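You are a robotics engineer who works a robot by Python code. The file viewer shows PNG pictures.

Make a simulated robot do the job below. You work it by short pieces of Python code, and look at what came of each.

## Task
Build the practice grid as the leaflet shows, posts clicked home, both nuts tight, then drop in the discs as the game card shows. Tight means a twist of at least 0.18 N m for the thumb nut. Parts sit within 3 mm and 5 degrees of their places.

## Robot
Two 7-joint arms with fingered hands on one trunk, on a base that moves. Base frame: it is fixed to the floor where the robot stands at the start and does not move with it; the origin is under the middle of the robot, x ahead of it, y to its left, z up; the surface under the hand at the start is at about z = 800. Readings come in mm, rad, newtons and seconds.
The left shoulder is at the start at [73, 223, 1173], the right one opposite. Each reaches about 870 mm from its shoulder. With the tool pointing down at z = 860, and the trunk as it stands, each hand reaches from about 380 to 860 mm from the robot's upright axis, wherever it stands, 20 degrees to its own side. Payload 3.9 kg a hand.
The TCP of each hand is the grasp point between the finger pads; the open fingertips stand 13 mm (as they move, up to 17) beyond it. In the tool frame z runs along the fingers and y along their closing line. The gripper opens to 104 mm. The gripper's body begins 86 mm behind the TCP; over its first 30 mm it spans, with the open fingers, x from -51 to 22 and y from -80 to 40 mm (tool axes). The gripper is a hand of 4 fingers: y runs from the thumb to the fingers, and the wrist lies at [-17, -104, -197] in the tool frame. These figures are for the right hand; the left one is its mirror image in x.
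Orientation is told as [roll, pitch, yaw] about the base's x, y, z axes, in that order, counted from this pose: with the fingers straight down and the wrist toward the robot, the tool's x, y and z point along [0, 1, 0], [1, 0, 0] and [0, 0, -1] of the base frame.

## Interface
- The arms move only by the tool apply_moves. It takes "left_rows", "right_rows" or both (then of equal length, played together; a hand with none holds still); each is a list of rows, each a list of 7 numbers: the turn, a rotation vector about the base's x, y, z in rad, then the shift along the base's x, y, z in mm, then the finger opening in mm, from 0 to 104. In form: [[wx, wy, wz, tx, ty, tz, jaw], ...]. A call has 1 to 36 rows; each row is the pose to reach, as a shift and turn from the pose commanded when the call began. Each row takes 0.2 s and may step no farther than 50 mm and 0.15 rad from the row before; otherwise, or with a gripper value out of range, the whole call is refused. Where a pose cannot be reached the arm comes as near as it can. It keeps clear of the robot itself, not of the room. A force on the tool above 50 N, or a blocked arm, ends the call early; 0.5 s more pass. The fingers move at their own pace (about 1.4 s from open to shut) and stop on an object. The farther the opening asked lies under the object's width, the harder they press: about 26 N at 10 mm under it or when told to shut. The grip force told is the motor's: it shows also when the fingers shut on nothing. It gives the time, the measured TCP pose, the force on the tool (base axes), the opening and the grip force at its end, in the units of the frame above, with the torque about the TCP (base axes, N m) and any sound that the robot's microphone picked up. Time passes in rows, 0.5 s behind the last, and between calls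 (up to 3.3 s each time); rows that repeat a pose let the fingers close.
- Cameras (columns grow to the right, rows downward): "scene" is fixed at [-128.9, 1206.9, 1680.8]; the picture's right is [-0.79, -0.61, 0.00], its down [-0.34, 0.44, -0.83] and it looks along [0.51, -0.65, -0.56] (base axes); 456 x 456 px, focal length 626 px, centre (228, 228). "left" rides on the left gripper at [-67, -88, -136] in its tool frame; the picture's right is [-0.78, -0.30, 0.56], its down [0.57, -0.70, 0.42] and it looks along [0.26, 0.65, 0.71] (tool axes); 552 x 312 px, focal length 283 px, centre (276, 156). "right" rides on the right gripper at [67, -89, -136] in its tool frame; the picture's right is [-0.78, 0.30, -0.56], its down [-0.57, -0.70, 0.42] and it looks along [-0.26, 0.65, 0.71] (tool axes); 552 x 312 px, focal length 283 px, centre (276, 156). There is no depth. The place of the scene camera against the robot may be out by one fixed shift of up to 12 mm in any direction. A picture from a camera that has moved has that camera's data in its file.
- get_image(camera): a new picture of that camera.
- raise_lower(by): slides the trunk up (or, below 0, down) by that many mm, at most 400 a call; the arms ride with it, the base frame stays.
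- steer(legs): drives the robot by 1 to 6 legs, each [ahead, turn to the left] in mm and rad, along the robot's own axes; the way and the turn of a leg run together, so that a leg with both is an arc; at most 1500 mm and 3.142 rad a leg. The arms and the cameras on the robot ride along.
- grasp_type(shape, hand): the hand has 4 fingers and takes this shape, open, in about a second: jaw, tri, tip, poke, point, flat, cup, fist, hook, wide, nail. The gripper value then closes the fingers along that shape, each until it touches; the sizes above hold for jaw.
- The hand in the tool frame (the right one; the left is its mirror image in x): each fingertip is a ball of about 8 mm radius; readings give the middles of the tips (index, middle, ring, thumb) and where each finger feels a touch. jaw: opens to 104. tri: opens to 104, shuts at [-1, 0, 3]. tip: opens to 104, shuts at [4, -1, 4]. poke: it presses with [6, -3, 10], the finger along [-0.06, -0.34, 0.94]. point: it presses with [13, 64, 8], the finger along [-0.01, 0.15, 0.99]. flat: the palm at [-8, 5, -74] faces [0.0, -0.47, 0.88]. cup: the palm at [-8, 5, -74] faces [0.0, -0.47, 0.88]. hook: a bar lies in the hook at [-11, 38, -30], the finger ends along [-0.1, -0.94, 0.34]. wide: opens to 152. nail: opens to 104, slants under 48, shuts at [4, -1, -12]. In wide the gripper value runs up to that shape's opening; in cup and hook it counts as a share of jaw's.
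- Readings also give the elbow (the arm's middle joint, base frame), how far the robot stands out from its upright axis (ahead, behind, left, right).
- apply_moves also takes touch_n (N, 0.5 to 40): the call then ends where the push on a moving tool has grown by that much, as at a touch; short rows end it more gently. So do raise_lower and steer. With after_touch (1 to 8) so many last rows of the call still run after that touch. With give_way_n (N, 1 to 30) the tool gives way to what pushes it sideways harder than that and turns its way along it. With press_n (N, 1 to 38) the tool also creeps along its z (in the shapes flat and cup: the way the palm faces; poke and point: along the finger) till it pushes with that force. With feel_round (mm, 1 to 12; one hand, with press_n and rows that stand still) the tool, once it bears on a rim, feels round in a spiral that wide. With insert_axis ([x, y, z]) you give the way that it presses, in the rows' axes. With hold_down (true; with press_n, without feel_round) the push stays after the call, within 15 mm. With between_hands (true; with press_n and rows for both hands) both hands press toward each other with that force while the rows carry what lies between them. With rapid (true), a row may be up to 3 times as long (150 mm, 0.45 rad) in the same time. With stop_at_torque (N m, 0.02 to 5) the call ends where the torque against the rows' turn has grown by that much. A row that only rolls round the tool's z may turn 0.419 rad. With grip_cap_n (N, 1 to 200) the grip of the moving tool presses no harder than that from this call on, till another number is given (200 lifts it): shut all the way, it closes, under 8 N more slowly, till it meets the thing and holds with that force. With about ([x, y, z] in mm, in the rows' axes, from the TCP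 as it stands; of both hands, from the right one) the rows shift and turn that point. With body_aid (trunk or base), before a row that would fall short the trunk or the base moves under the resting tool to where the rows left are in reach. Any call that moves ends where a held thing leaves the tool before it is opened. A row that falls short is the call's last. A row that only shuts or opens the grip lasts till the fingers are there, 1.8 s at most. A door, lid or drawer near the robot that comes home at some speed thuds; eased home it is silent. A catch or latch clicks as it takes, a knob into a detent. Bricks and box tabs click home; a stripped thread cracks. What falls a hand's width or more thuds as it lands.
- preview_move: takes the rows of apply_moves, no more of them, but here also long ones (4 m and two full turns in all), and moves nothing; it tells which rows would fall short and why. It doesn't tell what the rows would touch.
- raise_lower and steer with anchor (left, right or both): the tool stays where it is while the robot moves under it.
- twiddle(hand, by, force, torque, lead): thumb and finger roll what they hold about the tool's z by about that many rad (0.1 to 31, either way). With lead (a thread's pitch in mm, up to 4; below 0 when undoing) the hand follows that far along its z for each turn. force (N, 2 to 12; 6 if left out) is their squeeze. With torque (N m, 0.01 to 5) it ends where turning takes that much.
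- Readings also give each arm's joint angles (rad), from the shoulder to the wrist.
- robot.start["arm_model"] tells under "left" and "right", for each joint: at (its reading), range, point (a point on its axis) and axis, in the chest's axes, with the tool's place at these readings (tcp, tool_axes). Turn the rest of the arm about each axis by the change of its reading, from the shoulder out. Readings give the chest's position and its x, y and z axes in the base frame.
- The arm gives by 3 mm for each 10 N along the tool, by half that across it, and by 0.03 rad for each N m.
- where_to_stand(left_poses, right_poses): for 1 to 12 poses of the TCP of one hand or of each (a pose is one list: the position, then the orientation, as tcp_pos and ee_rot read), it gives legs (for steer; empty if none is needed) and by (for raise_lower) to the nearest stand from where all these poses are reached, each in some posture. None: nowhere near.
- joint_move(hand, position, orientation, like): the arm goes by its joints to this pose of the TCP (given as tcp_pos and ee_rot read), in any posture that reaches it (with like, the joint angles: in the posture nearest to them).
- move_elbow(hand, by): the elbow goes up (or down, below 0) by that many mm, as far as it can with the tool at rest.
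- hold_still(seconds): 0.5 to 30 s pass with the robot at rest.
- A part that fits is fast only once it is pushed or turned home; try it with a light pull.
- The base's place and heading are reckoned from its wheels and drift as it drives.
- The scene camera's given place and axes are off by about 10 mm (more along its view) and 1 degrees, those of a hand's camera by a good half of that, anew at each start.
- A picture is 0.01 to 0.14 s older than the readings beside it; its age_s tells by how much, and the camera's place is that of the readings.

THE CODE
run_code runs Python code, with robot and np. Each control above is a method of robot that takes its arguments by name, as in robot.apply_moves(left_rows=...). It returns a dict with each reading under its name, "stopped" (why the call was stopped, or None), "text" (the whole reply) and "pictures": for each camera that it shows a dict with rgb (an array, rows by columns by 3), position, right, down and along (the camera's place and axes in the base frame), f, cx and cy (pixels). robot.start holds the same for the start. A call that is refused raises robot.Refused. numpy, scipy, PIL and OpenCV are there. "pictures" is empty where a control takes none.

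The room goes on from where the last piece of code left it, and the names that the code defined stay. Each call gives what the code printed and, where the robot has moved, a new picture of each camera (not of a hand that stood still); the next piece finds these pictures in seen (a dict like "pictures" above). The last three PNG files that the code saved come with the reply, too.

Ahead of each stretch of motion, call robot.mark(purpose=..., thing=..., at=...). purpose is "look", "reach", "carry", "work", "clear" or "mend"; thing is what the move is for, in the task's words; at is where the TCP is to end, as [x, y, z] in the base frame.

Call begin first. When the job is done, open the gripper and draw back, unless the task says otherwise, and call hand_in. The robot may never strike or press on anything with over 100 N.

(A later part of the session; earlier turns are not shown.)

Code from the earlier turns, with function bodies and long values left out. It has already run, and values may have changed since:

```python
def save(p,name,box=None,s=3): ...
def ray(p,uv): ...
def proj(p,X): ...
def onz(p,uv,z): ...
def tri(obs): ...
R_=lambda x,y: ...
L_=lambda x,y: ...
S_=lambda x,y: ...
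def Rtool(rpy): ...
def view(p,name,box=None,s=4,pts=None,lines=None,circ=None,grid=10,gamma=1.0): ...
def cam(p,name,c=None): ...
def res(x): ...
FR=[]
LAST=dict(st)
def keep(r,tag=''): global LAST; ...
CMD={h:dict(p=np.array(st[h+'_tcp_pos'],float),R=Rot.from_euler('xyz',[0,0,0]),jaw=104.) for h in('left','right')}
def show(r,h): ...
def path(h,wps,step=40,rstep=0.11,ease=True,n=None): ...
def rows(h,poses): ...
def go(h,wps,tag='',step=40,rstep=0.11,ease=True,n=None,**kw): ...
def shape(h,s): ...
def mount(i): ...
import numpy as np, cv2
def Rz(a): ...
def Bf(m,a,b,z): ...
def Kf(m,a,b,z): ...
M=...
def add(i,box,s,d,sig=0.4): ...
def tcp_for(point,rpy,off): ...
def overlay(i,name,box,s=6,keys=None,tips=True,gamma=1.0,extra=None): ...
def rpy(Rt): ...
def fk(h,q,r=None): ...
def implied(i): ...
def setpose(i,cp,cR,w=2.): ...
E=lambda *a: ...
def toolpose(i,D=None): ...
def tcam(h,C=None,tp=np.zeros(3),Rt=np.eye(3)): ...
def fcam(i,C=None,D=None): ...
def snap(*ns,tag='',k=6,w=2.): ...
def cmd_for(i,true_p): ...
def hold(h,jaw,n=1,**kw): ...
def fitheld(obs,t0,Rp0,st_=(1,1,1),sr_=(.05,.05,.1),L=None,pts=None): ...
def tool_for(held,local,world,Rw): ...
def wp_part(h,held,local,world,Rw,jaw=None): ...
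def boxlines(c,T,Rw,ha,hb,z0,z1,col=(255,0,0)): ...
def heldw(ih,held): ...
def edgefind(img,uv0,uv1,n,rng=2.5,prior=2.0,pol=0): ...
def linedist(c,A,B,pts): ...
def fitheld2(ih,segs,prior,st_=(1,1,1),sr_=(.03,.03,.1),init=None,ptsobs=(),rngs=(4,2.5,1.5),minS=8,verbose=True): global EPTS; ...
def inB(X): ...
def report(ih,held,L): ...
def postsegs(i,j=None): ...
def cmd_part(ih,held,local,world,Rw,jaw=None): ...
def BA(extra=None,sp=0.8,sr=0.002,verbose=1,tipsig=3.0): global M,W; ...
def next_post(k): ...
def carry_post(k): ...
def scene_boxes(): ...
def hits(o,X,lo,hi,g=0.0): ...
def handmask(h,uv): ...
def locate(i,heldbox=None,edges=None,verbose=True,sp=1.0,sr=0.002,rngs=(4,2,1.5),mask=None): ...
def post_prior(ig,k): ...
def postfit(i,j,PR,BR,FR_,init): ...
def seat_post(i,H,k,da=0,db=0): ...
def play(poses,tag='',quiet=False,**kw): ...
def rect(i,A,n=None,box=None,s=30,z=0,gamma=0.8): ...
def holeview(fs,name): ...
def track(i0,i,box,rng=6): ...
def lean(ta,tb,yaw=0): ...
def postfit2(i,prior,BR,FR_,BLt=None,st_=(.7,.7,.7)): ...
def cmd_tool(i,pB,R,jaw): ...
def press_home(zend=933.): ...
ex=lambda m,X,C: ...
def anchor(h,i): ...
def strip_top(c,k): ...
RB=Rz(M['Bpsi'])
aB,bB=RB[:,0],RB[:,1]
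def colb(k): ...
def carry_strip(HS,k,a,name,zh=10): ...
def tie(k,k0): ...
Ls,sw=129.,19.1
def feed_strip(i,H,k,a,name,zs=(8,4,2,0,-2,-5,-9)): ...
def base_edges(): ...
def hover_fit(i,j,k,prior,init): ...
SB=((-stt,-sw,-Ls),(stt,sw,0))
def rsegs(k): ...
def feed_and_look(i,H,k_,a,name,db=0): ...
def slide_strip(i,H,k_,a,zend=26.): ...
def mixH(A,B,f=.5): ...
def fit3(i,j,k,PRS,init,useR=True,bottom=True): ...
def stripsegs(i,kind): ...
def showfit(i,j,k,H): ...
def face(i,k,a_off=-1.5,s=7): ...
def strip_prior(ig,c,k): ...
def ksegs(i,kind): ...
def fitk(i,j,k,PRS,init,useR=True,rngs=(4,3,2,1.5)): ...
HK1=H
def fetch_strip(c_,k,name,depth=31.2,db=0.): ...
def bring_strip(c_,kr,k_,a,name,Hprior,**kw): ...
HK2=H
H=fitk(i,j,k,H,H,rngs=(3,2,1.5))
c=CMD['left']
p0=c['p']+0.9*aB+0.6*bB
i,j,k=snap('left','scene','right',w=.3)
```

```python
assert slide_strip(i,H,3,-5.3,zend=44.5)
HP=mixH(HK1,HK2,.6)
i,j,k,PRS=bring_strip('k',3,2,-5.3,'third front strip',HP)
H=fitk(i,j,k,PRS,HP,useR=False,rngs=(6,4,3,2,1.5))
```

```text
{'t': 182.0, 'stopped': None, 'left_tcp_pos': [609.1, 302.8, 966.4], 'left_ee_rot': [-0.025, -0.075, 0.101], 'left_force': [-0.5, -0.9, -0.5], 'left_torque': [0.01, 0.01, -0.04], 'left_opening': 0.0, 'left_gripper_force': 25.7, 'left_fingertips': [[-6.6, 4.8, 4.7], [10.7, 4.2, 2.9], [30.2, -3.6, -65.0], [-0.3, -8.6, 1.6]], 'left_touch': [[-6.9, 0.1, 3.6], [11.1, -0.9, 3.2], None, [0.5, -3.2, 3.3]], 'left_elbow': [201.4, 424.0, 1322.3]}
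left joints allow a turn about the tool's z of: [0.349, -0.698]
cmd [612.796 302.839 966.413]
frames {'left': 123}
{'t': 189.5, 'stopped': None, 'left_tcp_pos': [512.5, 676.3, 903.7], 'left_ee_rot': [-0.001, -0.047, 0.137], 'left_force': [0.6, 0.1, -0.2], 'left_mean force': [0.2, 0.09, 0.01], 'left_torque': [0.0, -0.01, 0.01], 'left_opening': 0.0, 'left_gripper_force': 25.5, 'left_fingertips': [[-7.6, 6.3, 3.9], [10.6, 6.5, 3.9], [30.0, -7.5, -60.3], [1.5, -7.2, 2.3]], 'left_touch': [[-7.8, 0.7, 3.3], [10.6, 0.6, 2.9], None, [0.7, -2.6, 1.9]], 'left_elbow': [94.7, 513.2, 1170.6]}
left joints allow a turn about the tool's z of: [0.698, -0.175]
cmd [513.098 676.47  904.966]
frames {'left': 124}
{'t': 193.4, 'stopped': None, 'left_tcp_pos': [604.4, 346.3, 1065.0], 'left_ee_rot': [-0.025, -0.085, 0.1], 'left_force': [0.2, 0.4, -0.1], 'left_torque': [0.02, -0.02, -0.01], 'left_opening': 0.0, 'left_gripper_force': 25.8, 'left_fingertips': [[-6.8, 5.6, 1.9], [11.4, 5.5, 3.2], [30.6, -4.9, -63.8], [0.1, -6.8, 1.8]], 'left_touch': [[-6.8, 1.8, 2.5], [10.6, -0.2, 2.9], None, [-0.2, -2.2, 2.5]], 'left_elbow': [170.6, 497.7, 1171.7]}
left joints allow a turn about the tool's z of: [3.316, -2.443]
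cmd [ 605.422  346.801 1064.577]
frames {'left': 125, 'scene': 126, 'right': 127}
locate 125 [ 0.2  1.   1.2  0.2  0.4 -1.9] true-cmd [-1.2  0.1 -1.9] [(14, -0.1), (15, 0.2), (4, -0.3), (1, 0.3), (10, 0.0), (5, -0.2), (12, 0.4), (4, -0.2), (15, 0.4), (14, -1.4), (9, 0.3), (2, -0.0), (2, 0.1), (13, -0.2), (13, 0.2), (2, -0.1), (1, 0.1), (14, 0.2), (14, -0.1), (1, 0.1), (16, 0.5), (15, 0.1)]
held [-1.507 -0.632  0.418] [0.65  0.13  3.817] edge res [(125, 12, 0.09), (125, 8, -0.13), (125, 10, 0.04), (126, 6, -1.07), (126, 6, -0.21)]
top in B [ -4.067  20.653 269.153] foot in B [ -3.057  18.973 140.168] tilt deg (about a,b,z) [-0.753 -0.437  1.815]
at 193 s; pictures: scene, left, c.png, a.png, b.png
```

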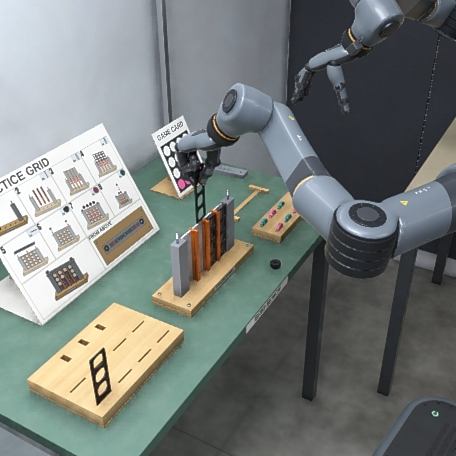

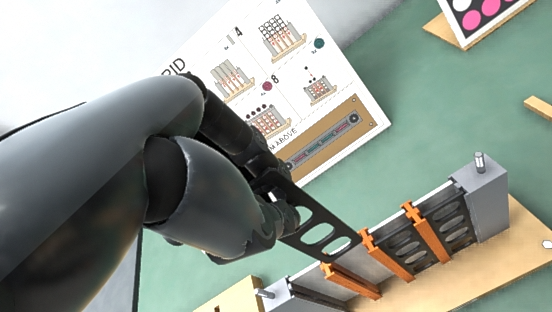

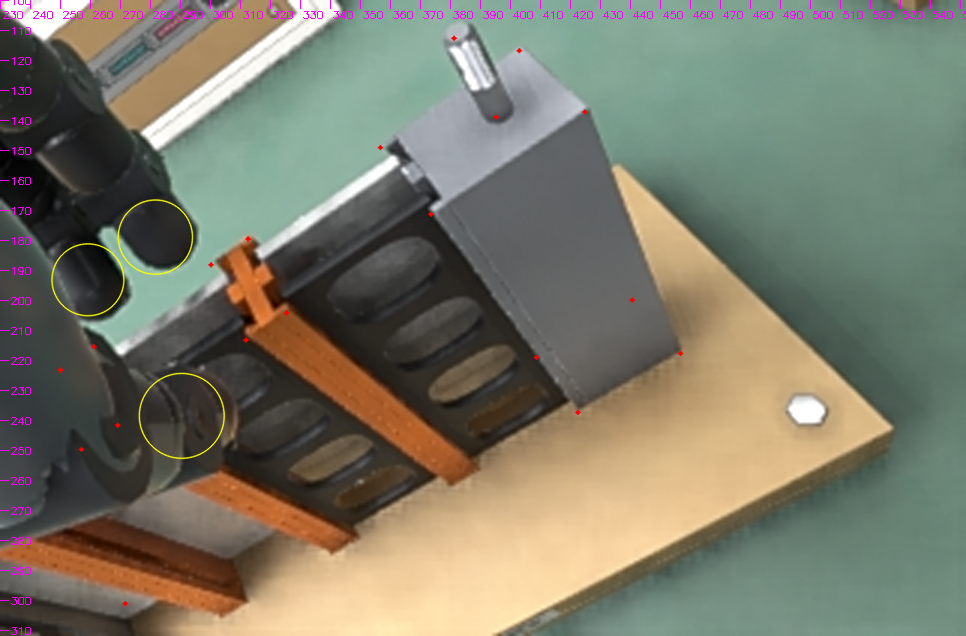

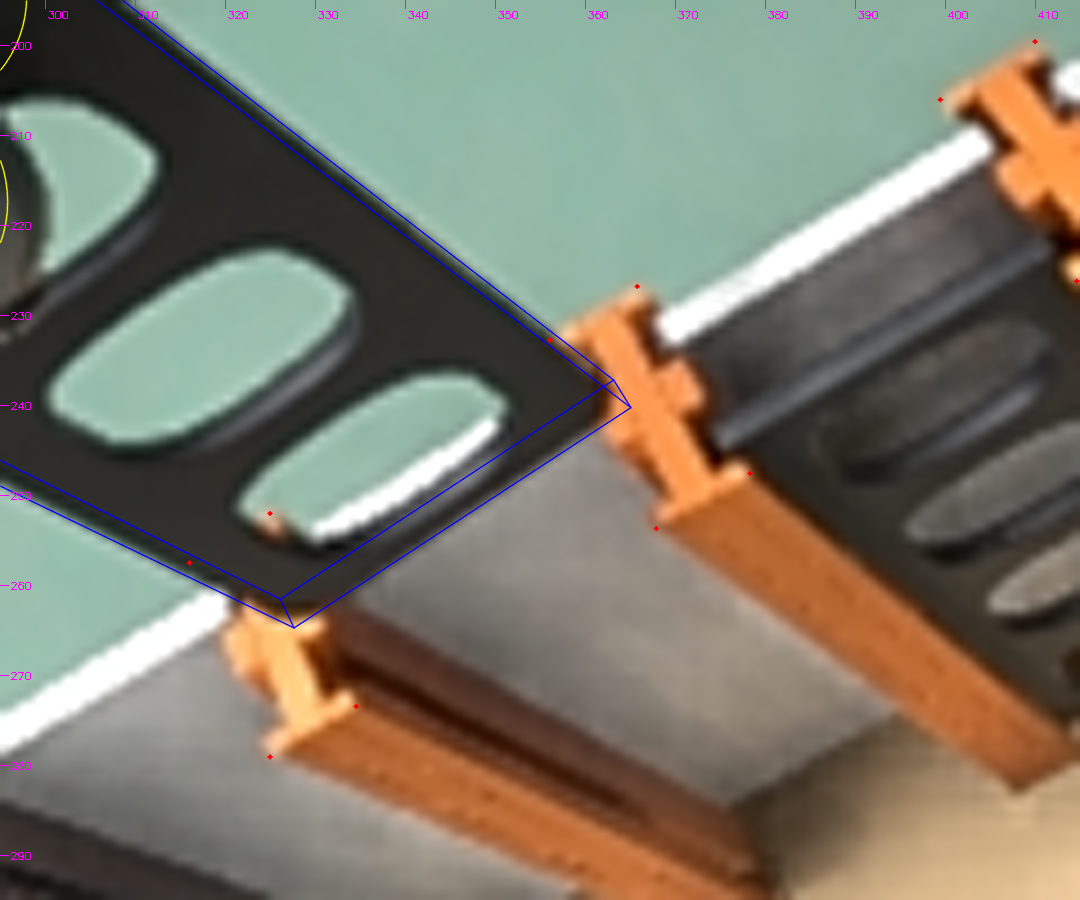

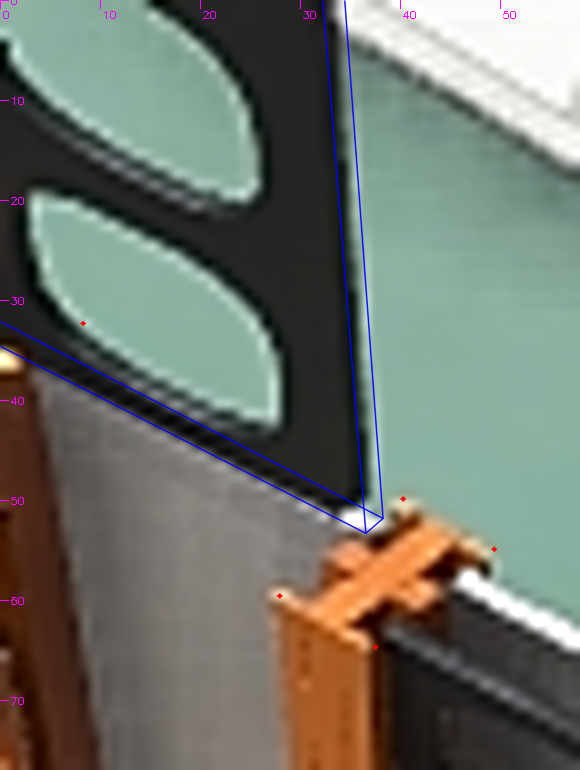

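```python
def feed2(i,H,k_,a,name,db=0):
    anchor('left',i)
    w=[cmd_part(i,H,(0,0,-Ls),Bf(M,a,colb(k_)+db,M['H']+z),RB,0) for z in (7,3.5)]
    robot.mark(purpose='carry',thing=name,at=(w[-1][0]+[0,0,-90]).tolist())
    r=play({'left':w},quiet=True)
    i=snap('left',w=1);locate(i,(H,)+SB);report(i,H,Ls)
    T,Rw=heldw(i,H);f=inB(T+Rw@[0,0,-Ls]);e=np.array([a-f[0],colb(k_)+db-f[1]])*0.8
    c=CMD['left'];p0=c['p']+e[0]*aB+e[1]*bB;z0=f[2]-M['H']
    r=play({'left':[(p0+[0,0,z-z0],c['R'],0) for z in (2,0,-2,-5,-9)]},touch_n=3)
    i,j,k=snap('left','scene','right',w=2 if not r['stopped'] else .5);tie(k,1);locate(i,(H,)+SB);report(i,H,Ls)
    showfit(i,j,k,H);return i,j,k
HK3=H
i,j,k=feed2(i,H,2,-5.3,'third front strip',-0.5)
```

```text
anchor [ 0.285  0.324 -1.593]
frames {'left': 128}
locate 128 [-0.   1.5  1.7 -0.4  0.7 -0.7] true-cmd [-2.2  0.7  0.2] [(15, -0.1), (12, 0.1), (6, -0.2), (2, 0.4), (16, 0.0), (5, -0.2), (12, 0.3), (4, -0.2), (16, 0.4), (15, -1.3), (9, 0.2), (2, -0.0), (2, -0.2), (14, -0.3), (14, 0.2), (2, -0.0), (1, -0.0), (14, 0.2), (14, 0.0), (1, 0.1), (16, 0.5), (15, 0.2)]
top in B [ -5.855  22.28  263.553] foot in B [ -5.959  22.216 134.553] tilt deg (about a,b,z) [-0.028  0.046  0.073]
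{'t': 195.6, 'stopped': None, 'left_tcp_pos': [604.0, 346.7, 1045.3], 'left_ee_rot': [-0.012, -0.076, 0.07], 'left_force': [0.6, -0.3, -0.4], 'left_torque': [0.01, 0.01, -0.01], 'left_opening': 0.0, 'left_gripper_force': 25.6, 'left_fingertips': [[-6.8, 5.6, 1.9], [11.4, 5.5, 3.2], [30.6, -4.9, -63.8], [0.1, -6.8, 1.8]], 'left_touch': [[-7.9, 2.0, 2.9], [10.7, 0.5, 2.5], None, [-0.1, -1.7, 3.1]], 'left_elbow': [167.5, 498.4, 1167.6]}
left joints allow a turn about the tool's z of: [3.316, -2.443]
cmd [ 604.741  347.159 1043.846]
frames {'left': 129, 'scene': 130, 'right': 131}
locate 129 [-0.2  1.5  1.9 -0.   0.5  0.4] true-cmd [-1.2  0.6  1.3] [(15, -0.1), (13, 0.1), (6, -0.3), (2, 0.3), (16, 0.0), (5, -0.2), (12, 0.2), (4, -0.2), (16, 0.3), (16, -1.5), (9, 0.2), (2, -0.1), (2, -0.8), (15, -0.3), (15, 0.2), (2, 0.1), (1, 0.1), (15, 0.3), (15, 0.0), (1, 0.1), (17, 0.6), (17, 0.1)]
top in B [ -4.352  21.248 251.602] foot in B [ -4.496  21.114 122.602] tilt deg (about a,b,z) [-0.059  0.064  0.099]
at 196 s; pictures: scene, left, a.png, b.png
```

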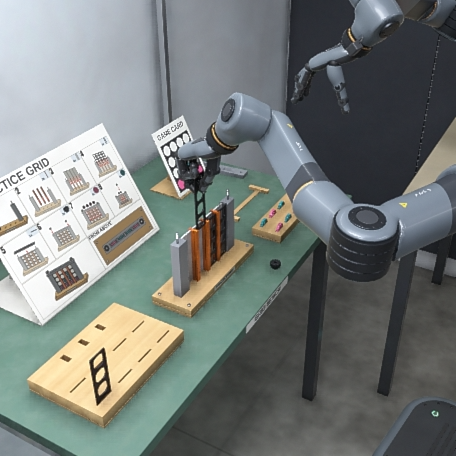

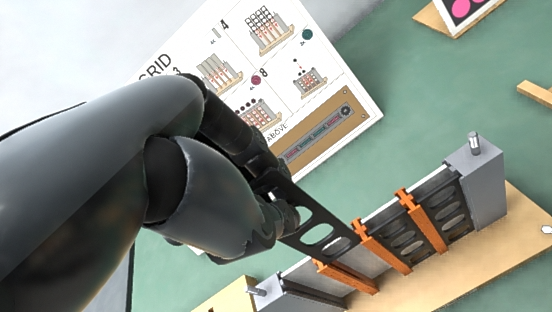

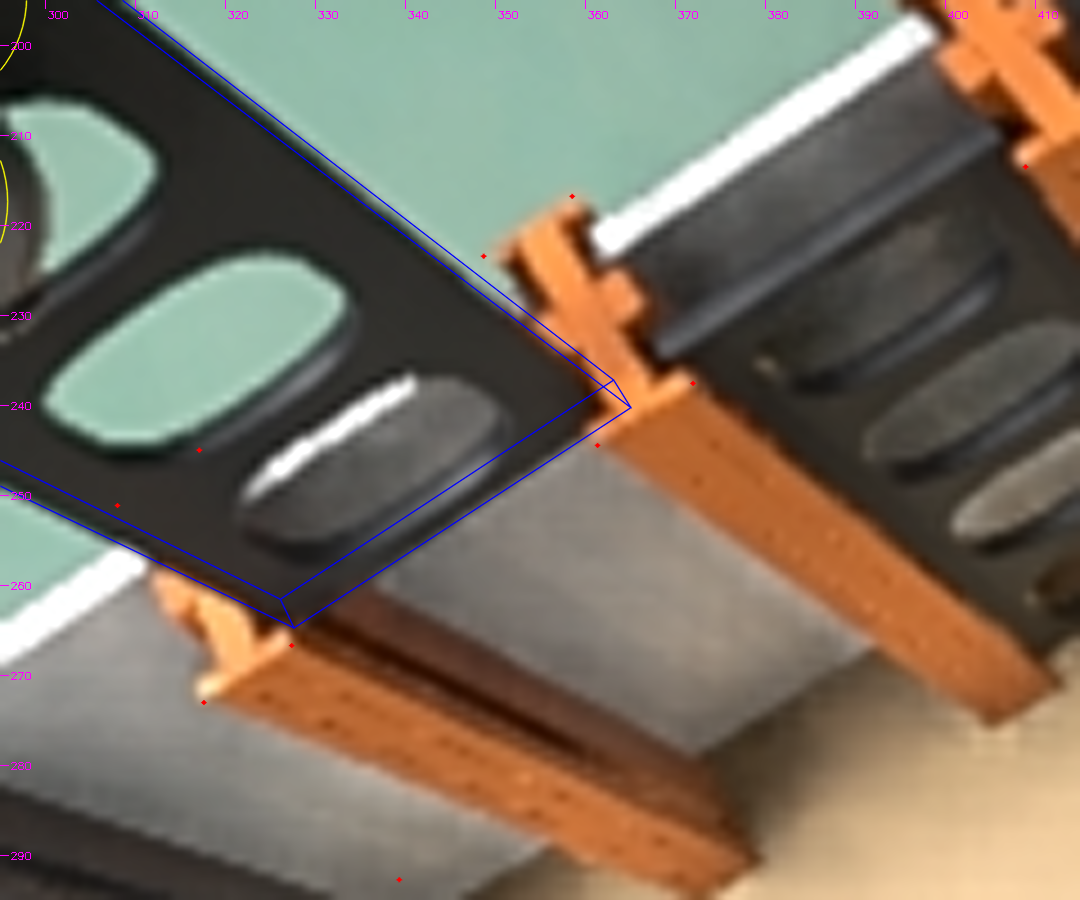

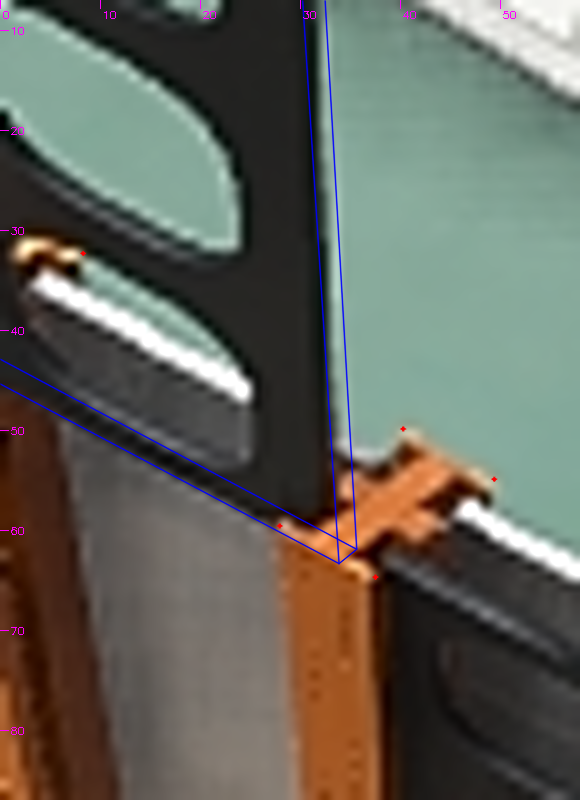

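```python
assert slide_strip(i,H,2,-5.3,zend=44.5)
HP=mixH(HK2,HK3,.6)
i,j,k,PRS=bring_strip('k',4,1,-5.3,'fourth front strip',HP)
H=fitk(i,j,k,PRS,HP,useR=False,rngs=(6,4,3,2,1.5))
```

```text
{'t': 199.1, 'stopped': None, 'left_tcp_pos': [601.3, 348.3, 967.2], 'left_ee_rot': [-0.012, -0.076, 0.07], 'left_force': [0.6, 1.7, 0.3], 'left_torque': [0.01, -0.02, -0.03], 'left_opening': 0.0, 'left_gripper_force': 25.4, 'left_fingertips': [[-6.8, 5.6, 1.9], [11.4, 5.5, 3.2], [30.6, -4.9, -63.8], [0.1, -6.8, 1.8]], 'left_touch': [[-8.3, 2.0, 3.4], [10.5, 0.2, 3.0], None, [-0.4, -1.8, 3.2]], 'left_elbow': [162.5, 497.4, 1141.6]}
left joints allow a turn about the tool's z of: [3.491, -2.269]
cmd [603.935 347.46  965.745]
frames {'left': 132}
{'t': 205.7, 'stopped': None, 'left_tcp_pos': [504.2, 734.3, 906.0], 'left_ee_rot': [0.004, -0.042, 0.134], 'left_force': [1.7, 0.1, 0.1], 'left_mean force': [1.21, 0.3, 0.43], 'left_torque': [0.02, -0.04, -0.06], 'left_opening': 0.0, 'left_gripper_force': 26.1, 'left_fingertips': [[-7.1, 4.3, 3.7], [11.7, 5.0, 4.0], [30.1, -7.1, -56.9], [-0.3, -8.2, 1.8]], 'left_touch': [[-6.6, 0.0, 3.3], [11.8, -0.3, 3.7], None, [-0.6, -2.5, 2.3]], 'left_elbow': [125.4, 506.8, 1156.2]}
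left joints allow a turn about the tool's z of: [0.349, -2.094]
cmd [504.989 735.983 904.966]
frames {'left': 133}
{'t': 209.8, 'stopped': None, 'left_tcp_pos': [596.5, 391.2, 1064.4], 'left_ee_rot': [-0.015, -0.073, 0.084], 'left_force': [0.4, 1.8, -0.7], 'left_torque': [0.0, 0.0, -0.02], 'left_opening': 0.0, 'left_gripper_force': 25.9, 'left_fingertips': [[-7.1, 4.3, 3.7], [10.9, 4.2, 4.2], [29.6, -3.9, -64.0], [-0.3, -8.2, 1.8]], 'left_touch': [[-8.3, 1.1, 3.2], [11.2, -0.6, 3.6], None, [0.0, -2.8, 3.4]], 'left_elbow': [143.3, 501.5, 1202.0]}
left joints allow a turn about the tool's z of: [2.094, -2.793]
cmd [ 598.804  390.632 1064.424]
frames {'left': 134, 'scene': 135, 'right': 136}
locate 134 [-0.   0.4  2.1  0.1  0.2  0.5] true-cmd [-1.8  0.6  0.7] [(2, -0.0), (12, 0.2), (7, -0.3), (16, 0.0), (15, 0.1), (6, -0.1), (6, -0.3), (8, 0.4), (17, 0.3), (9, 0.1), (2, -0.1), (2, 0.3), (14, -1.4), (14, 0.3), (2, 0.1), (2, -0.4), (13, -0.4), (13, -0.0), (1, 0.1), (1, 0.5), (14, 0.5), (13, 0.3)]
held [-0.704  0.212  0.127] [-0.688  0.798  2.273] edge res [(134, 12, 0.05), (134, 8, -0.13), (134, 10, -0.01), (135, 6, -0.81), (135, 6, 0.06)]
top in B [ -5.567  67.046 270.838] foot in B [ -6.953  63.239 141.902] tilt deg (about a,b,z) [-1.694  0.608 -0.525]
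at 210 s; pictures: scene, left, c.png, a.png, b.png
```

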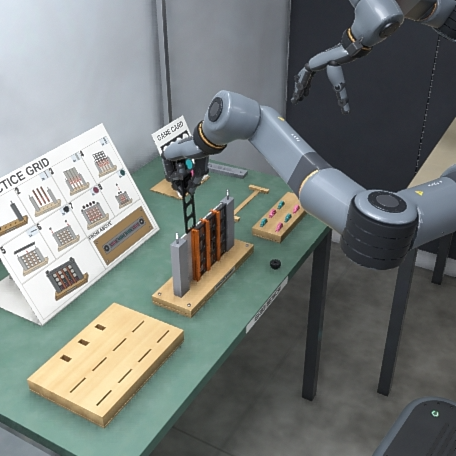

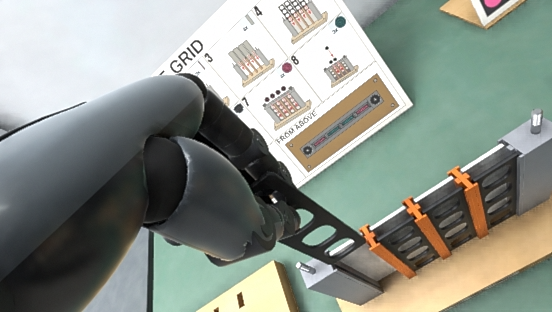

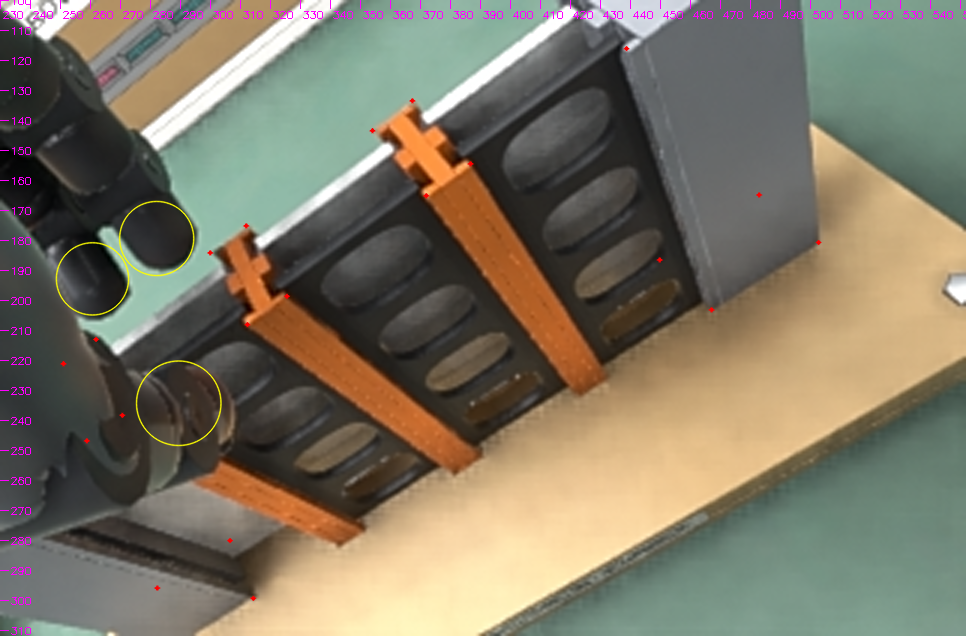

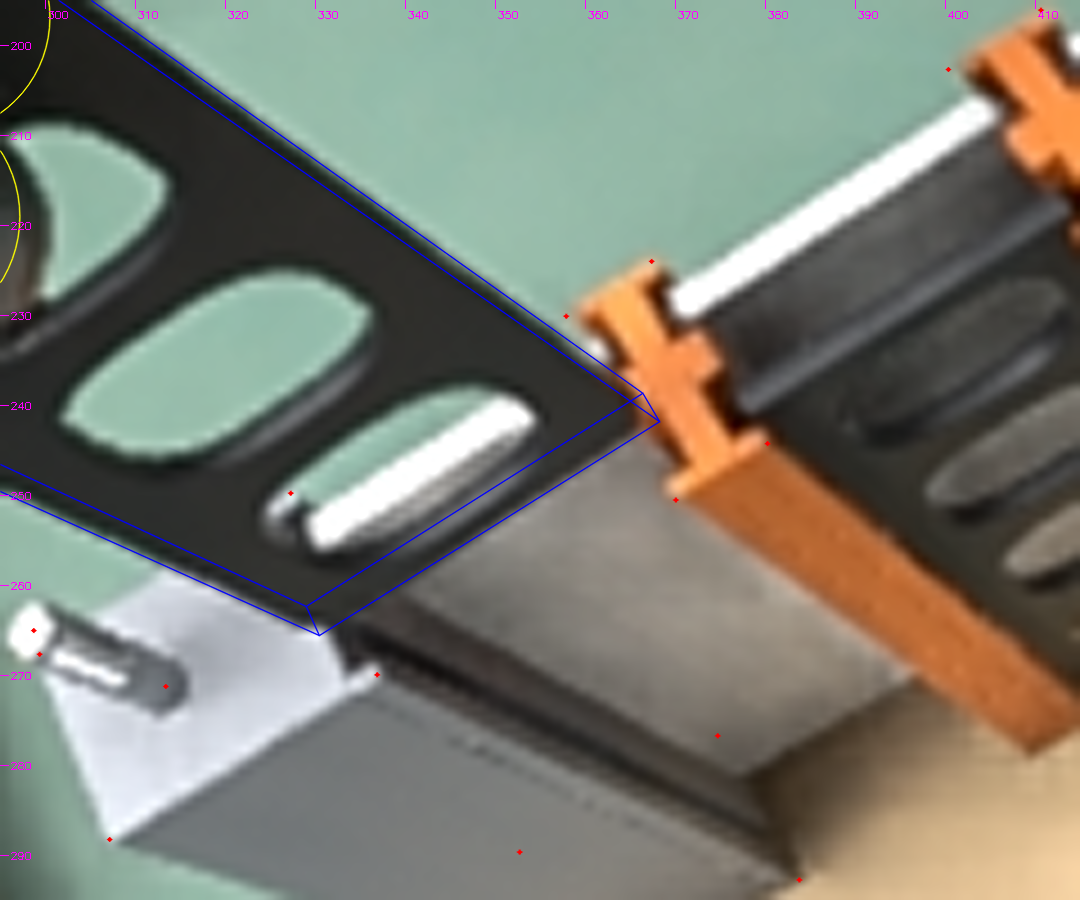

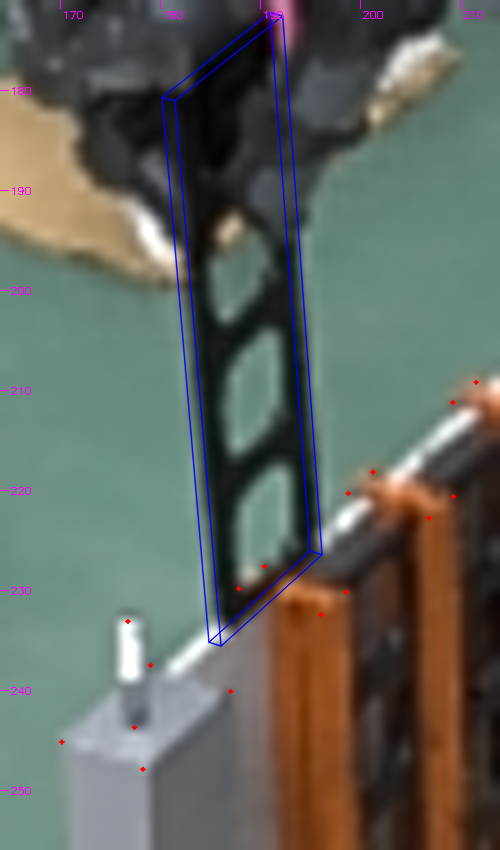

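```python
i,j,k=feed2(i,H,1,-5.3,'fourth front strip',-0.3)
```

```text
anchor [-0.291  0.845  1.024]
frames {'left': 137}
locate 137 [-0.1  1.5  0.8 -0.5 -0.6 -0.2] true-cmd [-1.9 -0.5  0.6] [(2, -0.0), (18, 0.2), (7, -0.3), (17, 0.0), (16, -0.0), (6, -0.1), (6, -0.4), (5, 0.4), (18, 0.5), (6, 0.1), (2, -0.0), (2, 0.3), (15, -1.2), (15, 0.3), (2, -0.1), (2, -0.7), (14, -0.4), (14, 0.0), (2, 0.2), (1, 0.4), (15, 0.4), (15, 0.2)]
top in B [ -5.637  64.672 263.943] foot in B [ -5.995  64.846 134.944] tilt deg (about a,b,z) [ 0.077  0.159 -0.062]
{'t': 211.9, 'stopped': None, 'left_tcp_pos': [596.5, 389.0, 1046.1], 'left_ee_rot': [0.016, -0.083, 0.091], 'left_force': [-0.6, -0.1, -0.2], 'left_torque': [0.02, -0.06, -0.02], 'left_opening': 0.0, 'left_gripper_force': 25.8, 'left_fingertips': [[-7.1, 4.3, 3.7], [10.9, 4.2, 4.2], [29.6, -3.9, -64.0], [-0.3, -8.2, 1.8]], 'left_touch': [[-8.0, 0.9, 2.6], [11.1, -0.2, 4.1], None, [-0.3, -2.6, 3.6]], 'left_elbow': [141.3, 506.9, 1194.0]}
left joints allow a turn about the tool's z of: [3.316, -2.443]
cmd [ 599.792  390.506 1044.218]
frames {'left': 138, 'scene': 139, 'right': 140}
locate 138 [ 0.1  1.6  1.1 -0.8 -0.3  2. ] true-cmd [-3.7 -0.5  2.9] [(3, -0.0), (13, 0.2), (4, -0.2), (17, 0.0), (16, 0.0), (7, -0.1), (6, -0.5), (6, 0.5), (19, 0.5), (7, 0.1), (3, -0.1), (2, 0.2), (16, -1.2), (17, 0.4), (2, -0.1), (2, -0.3), (15, -0.3), (15, 0.1), (2, 0.1), (1, 0.1), (16, 0.5), (16, 0.2)]
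top in B [ -6.87   65.069 252.836] foot in B [ -7.079  65.229 123.836] tilt deg (about a,b,z) [ 0.071  0.093 -0.045]
at 212 s; pictures: scene, left, a.png, b.png
```

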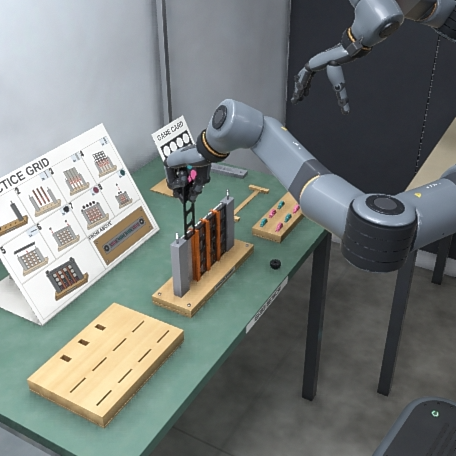

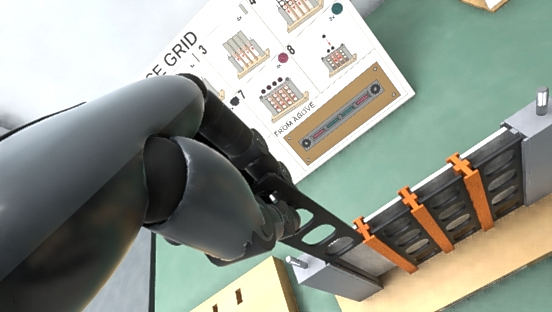

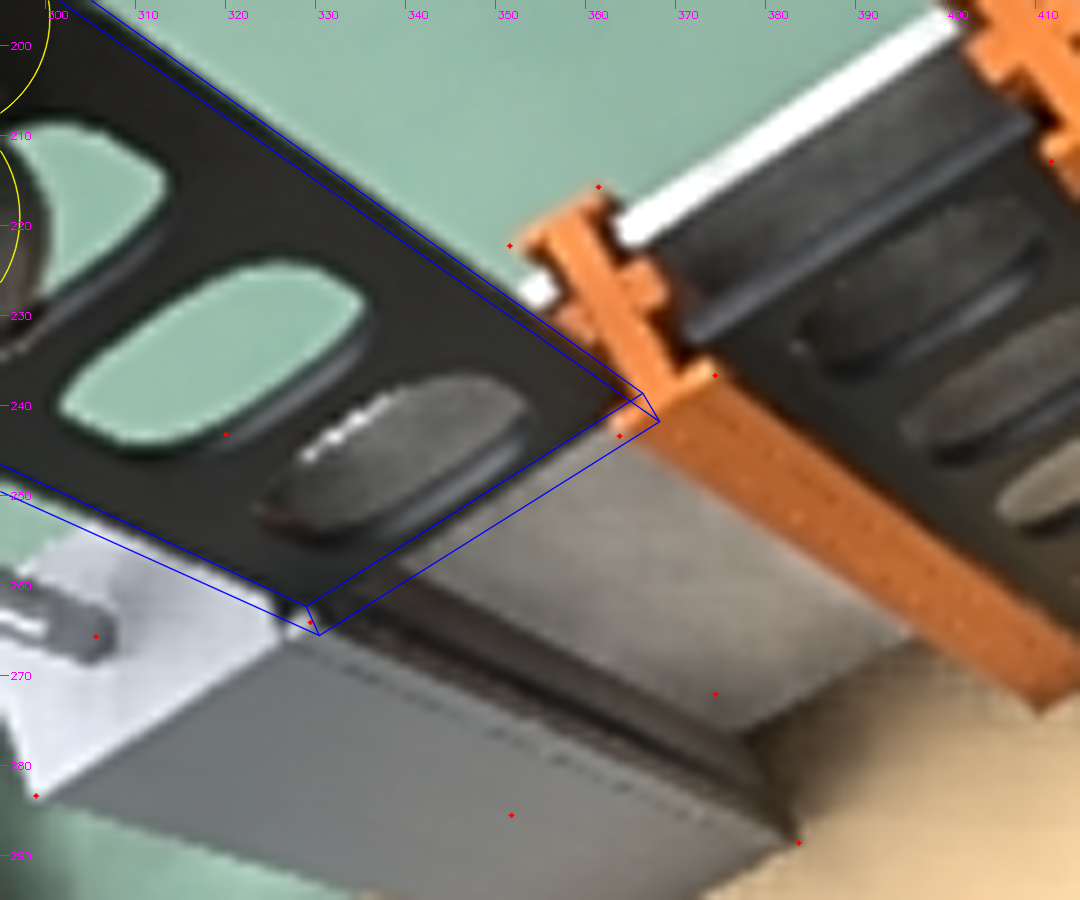

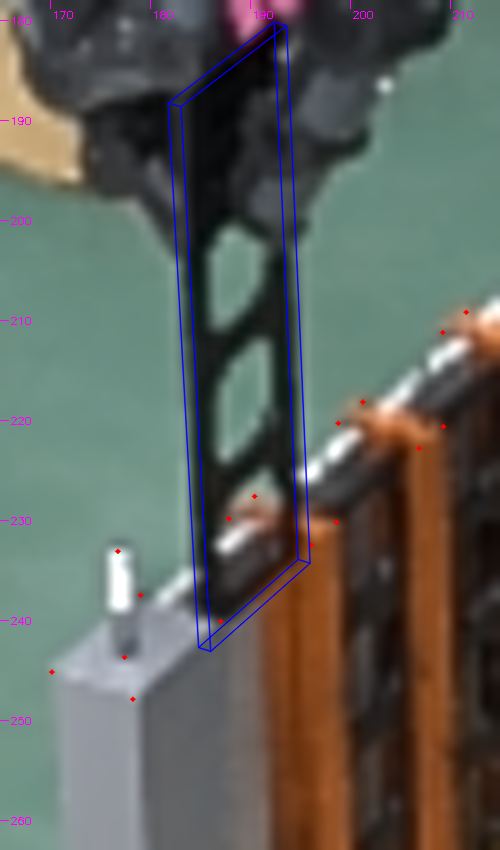

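```python
assert slide_strip(i,H,1,-5.3,zend=48)
j,k=snap('scene','right');tie(k,1)
zt=M['Bz']-20
cs=fcam(j);cr=fcam(k)
view(FR[j]['p'],'a.png',(195,145,335,215),9)
view(FR[k]['p'],'b.png',(270,115,330,190),12,grid=5)
print(LAST['stands out'])
for nm,uv in dict(cornerFR=(352,196),edgeR=(240,162),edgeF=(290,276),edgeF2=(150,440)).items(): print(nm,onz(cs,uv,zt))
print('leg',onz(cs,(310,398),0),onz(cs,(384,394),0),'base',onz(cs,(435,413),250))
```

```text
{'t': 215.3, 'stopped': None, 'left_tcp_pos': [597.8, 389.6, 971.5], 'left_ee_rot': [0.016, -0.079, 0.092], 'left_force': [-3.7, -0.4, 1.6], 'left_torque': [0.02, -0.01, -0.02], 'left_opening': 0.0, 'left_gripper_force': 26.6, 'left_fingertips': [[-7.0, 4.0, 3.7], [10.9, 4.2, 4.2], [29.6, -3.9, -64.0], [-0.7, -9.4, 2.0]], 'left_touch': [[-8.2, 0.0, 3.2], [11.4, -1.3, 3.3], None, [0.1, -3.2, 3.7]], 'left_elbow': [145.5, 505.2, 1167.1]}
left joints allow a turn about the tool's z of: [3.491, -2.269]
cmd [601.015 390.833 968.383]
frames {'left': 141}
frames {'scene': 142, 'right': 143}
[655.0, 235.0, 571.0, 347.0]
cornerFR [ 518.165 -201.395  802.142]
edgeR [ 892.87  -181.464  802.142]
edgeF [454.921 211.504 802.142]
edgeF2 [393.626 738.05  802.142]
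leg [ 566.65  -153.919    0.   ] [ 371.224 -325.859    0.   ] base [ 146.784 -121.003  250.   ]
at 217 s; pictures: scene, left, c.png, a.png, b.png
```

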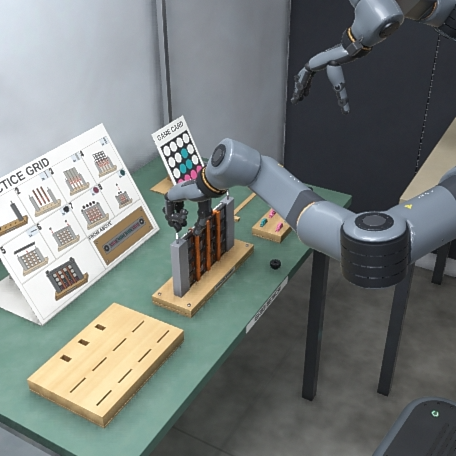

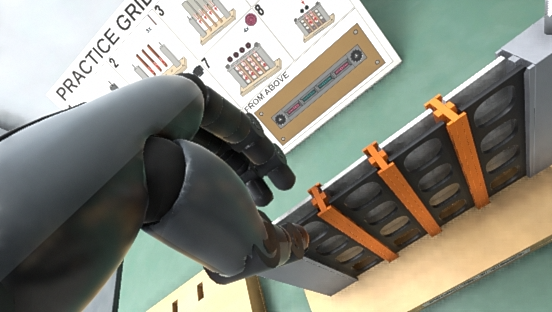

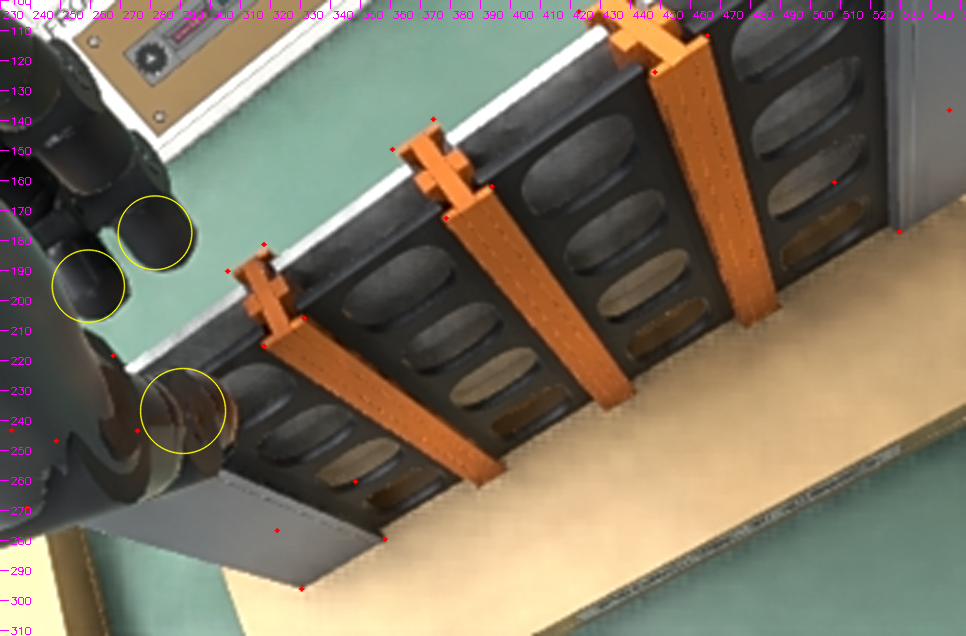

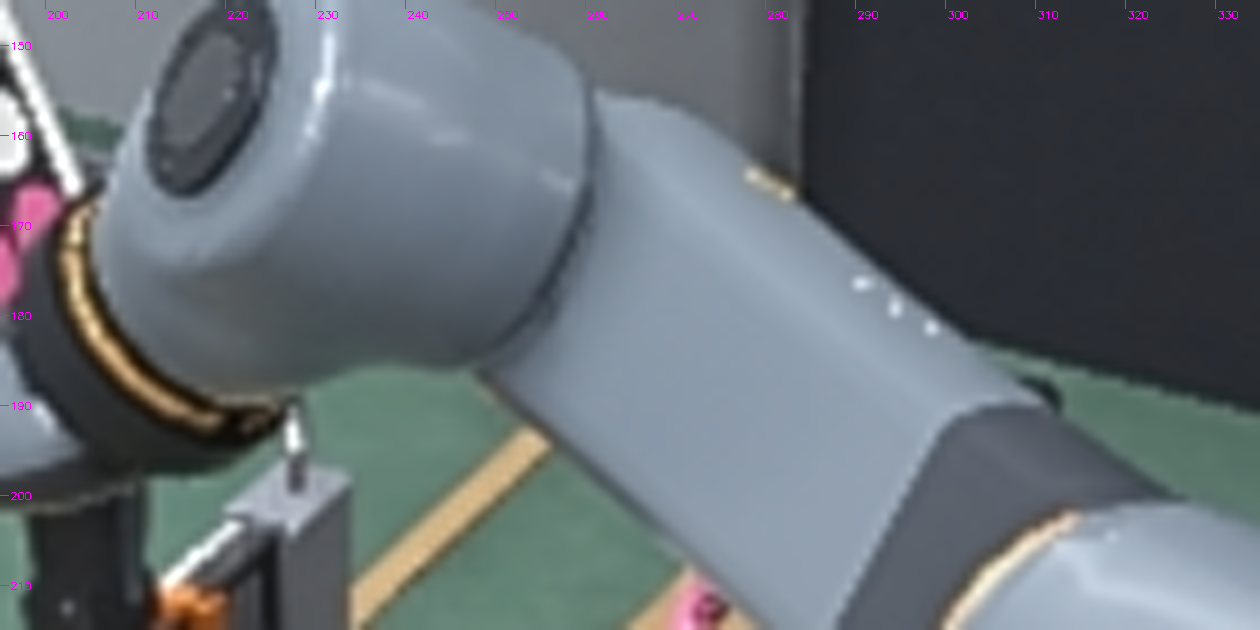

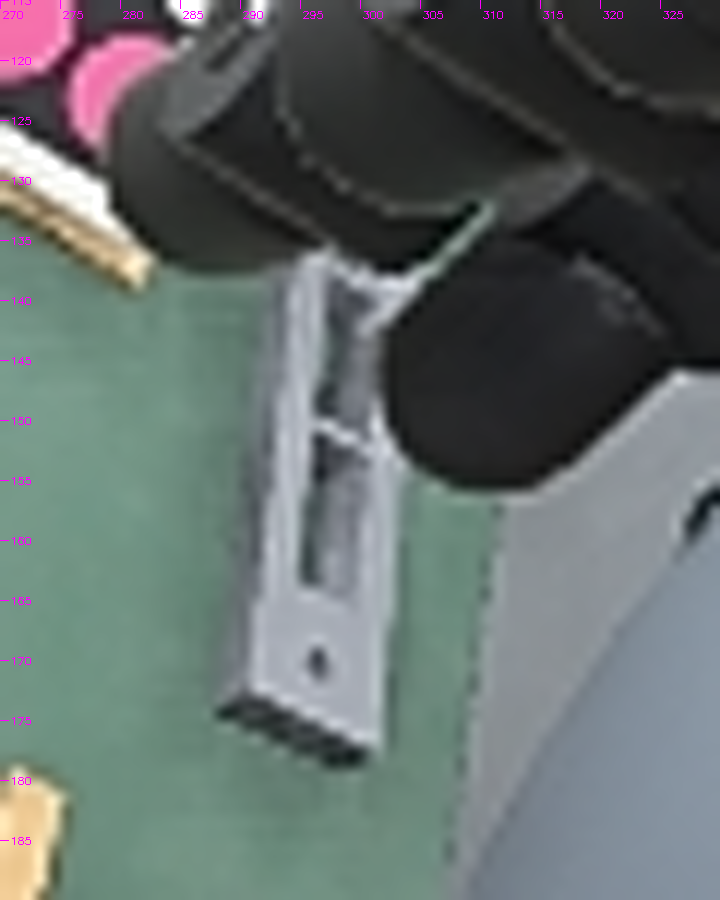

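```python
import inspect
print(LAST['text'][:3000] if 'text' in LAST else None)
print(len(FR))
print([(i,FR[i]['n'],FR[i]['tag']) for i in range(len(FR)) if FR[i]['n']!='left'])
from PIL import Image
Image.fromarray(FR[142]['p']['rgb'].astype(np.uint8)).resize((1368,1368),Image.BICUBIC).save('s.png')
Image.fromarray(FR[143]['p']['rgb'].astype(np.uint8)).resize((1656,936),Image.BICUBIC).save('r.png')
Image.fromarray(FR[141]['p']['rgb'].astype(np.uint8)).resize((1656,936),Image.BICUBIC).save('l.png')
```

```text
t: 217.1
left_tcp_pos: [600.6, 390.4, 972.0]
left_ee_rot: [0.016, -0.079, 0.092]
left_force: [-0.6, 0.7, 0.4]
left_mean force: [-1.03, -0.15, 0.47]
left_torque: [0.0, -0.01, 0.0]
left_opening: 22.1
left_gripper_force: 0.1
left_shape: tri
left_fingertips: [[-8.1, 19.6, 4.3], [11.2, 17.8, 3.8], [29.8, -7.0, -54.1], [-0.4, -19.9, 2.6]]
left_joint angles: [0.414, 1.536, -0.518, 1.997, 0.969, -0.929, 0.86]
left_elbow: [146.1, 506.1, 1167.8]
right_tcp_pos: [488.6, 69.9, 1166.8]
right_ee_rot: [0.001, 0.001, 0.001]
right_force: [0.5, 0.0, 0.3]
right_mean force: [-0.07, 0.18, -0.04]
right_torque: [-0.01, 0.02, -0.01]
right_opening: 103.7
right_gripper_force: 0.0
right_shape: jaw
right_fingertips: [[12.6, 59.0, 3.5], [-11.6, 59.5, 4.5], [-35.3, 59.3, 0.7], [-0.5, -59.7, 1.4]]
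right_joint angles: [1.819, 0.724, -1.077, 1.665, -1.829, 1.682, -1.85]
right_elbow: [351.4, -284.0, 1299.7]
left joints allow a turn about the tool's z of: [3.491, -2.269]
trunk travel left (down, up): [-622.0, 318.0]
robot x, y, heading: [1.5, 0.1, 0.0]
stands out: [655.0, 235.0, 571.0, 347.0]
chest position: [-0.9, 0.2, 1171.9]
chest axes: [[1.0, 0.0, -0.0002], [0.0, 1.0, -0.0002], [0.0002, 0.0002, 1.0]]
144
[(0, 'scene', 'start'), (1, 'right', 'start'), (4, 'scene', ''), (6, 'scene', ''), (9, 'scene', ''), (11, 'right', 'over h1'), (12, 'scene', 'over h1'), (14, 'scene', 'in h1'), (16, 'scene', 'pressed h1'), (19, 'scene', 'over hole'), (21, 'scene', ''), (23, 'scene', ''), (25, 'scene', ''), (27, 'scene', ''), (29, 'scene', ''), (31, 'scene', ''), (33, 'scene', ''), (35, 'scene', ''), (37, 'scene', ''), (39, 'scene', ''), (41, 'scene', ''), (43, 'scene', ''), (46, 'scene', ''), (48, 'scene', ''), (51, 'scene', ''), (53, 'scene', ''), (55, 'scene', ''), (60, 'scene', ''), (62, 'scene', ''), (65, 'scene', ''), (66, 'right', ''), (68, 'scene', ''), (69, 'right', ''), (71, 'scene', ''), (74, 'scene', ''), (75, 'right', ''), (77, 'scene', ''), (78, 'right', ''), (82, 'scene', ''), (83, 'right', ''), (85, 'scene', ''), (86, 'right', ''), (90, 'scene', ''), (91, 'right', ''), (93, 'scene', ''), (94, 'right', ''), (97, 'scene', ''), (99, 'scene', ''), (101, 'scene', ''), (102, 'right', ''), (104, 'scene', ''), (105, 'right', ''), (109, 'scene', ''), (110, 'right', ''), (112, 'scene', ''), (113, 'right', ''), (115, 'scene', ''), (116, 'right', ''), (118, 'scene', ''), (119, 'right', ''), (121, 'scene', ''), (122, 'right', ''), (126, 'scene', ''), (127, 'right', ''), (130, 'scene', ''), (131, 'right', ''), (135, 'scene', ''), (136, 'right', ''), (139, 'scene', ''), (140, 'right',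 ''), (142, 'scene', ''), (143, 'right', '')]
at 217 s; pictures: s.png, r.png, l.png
```

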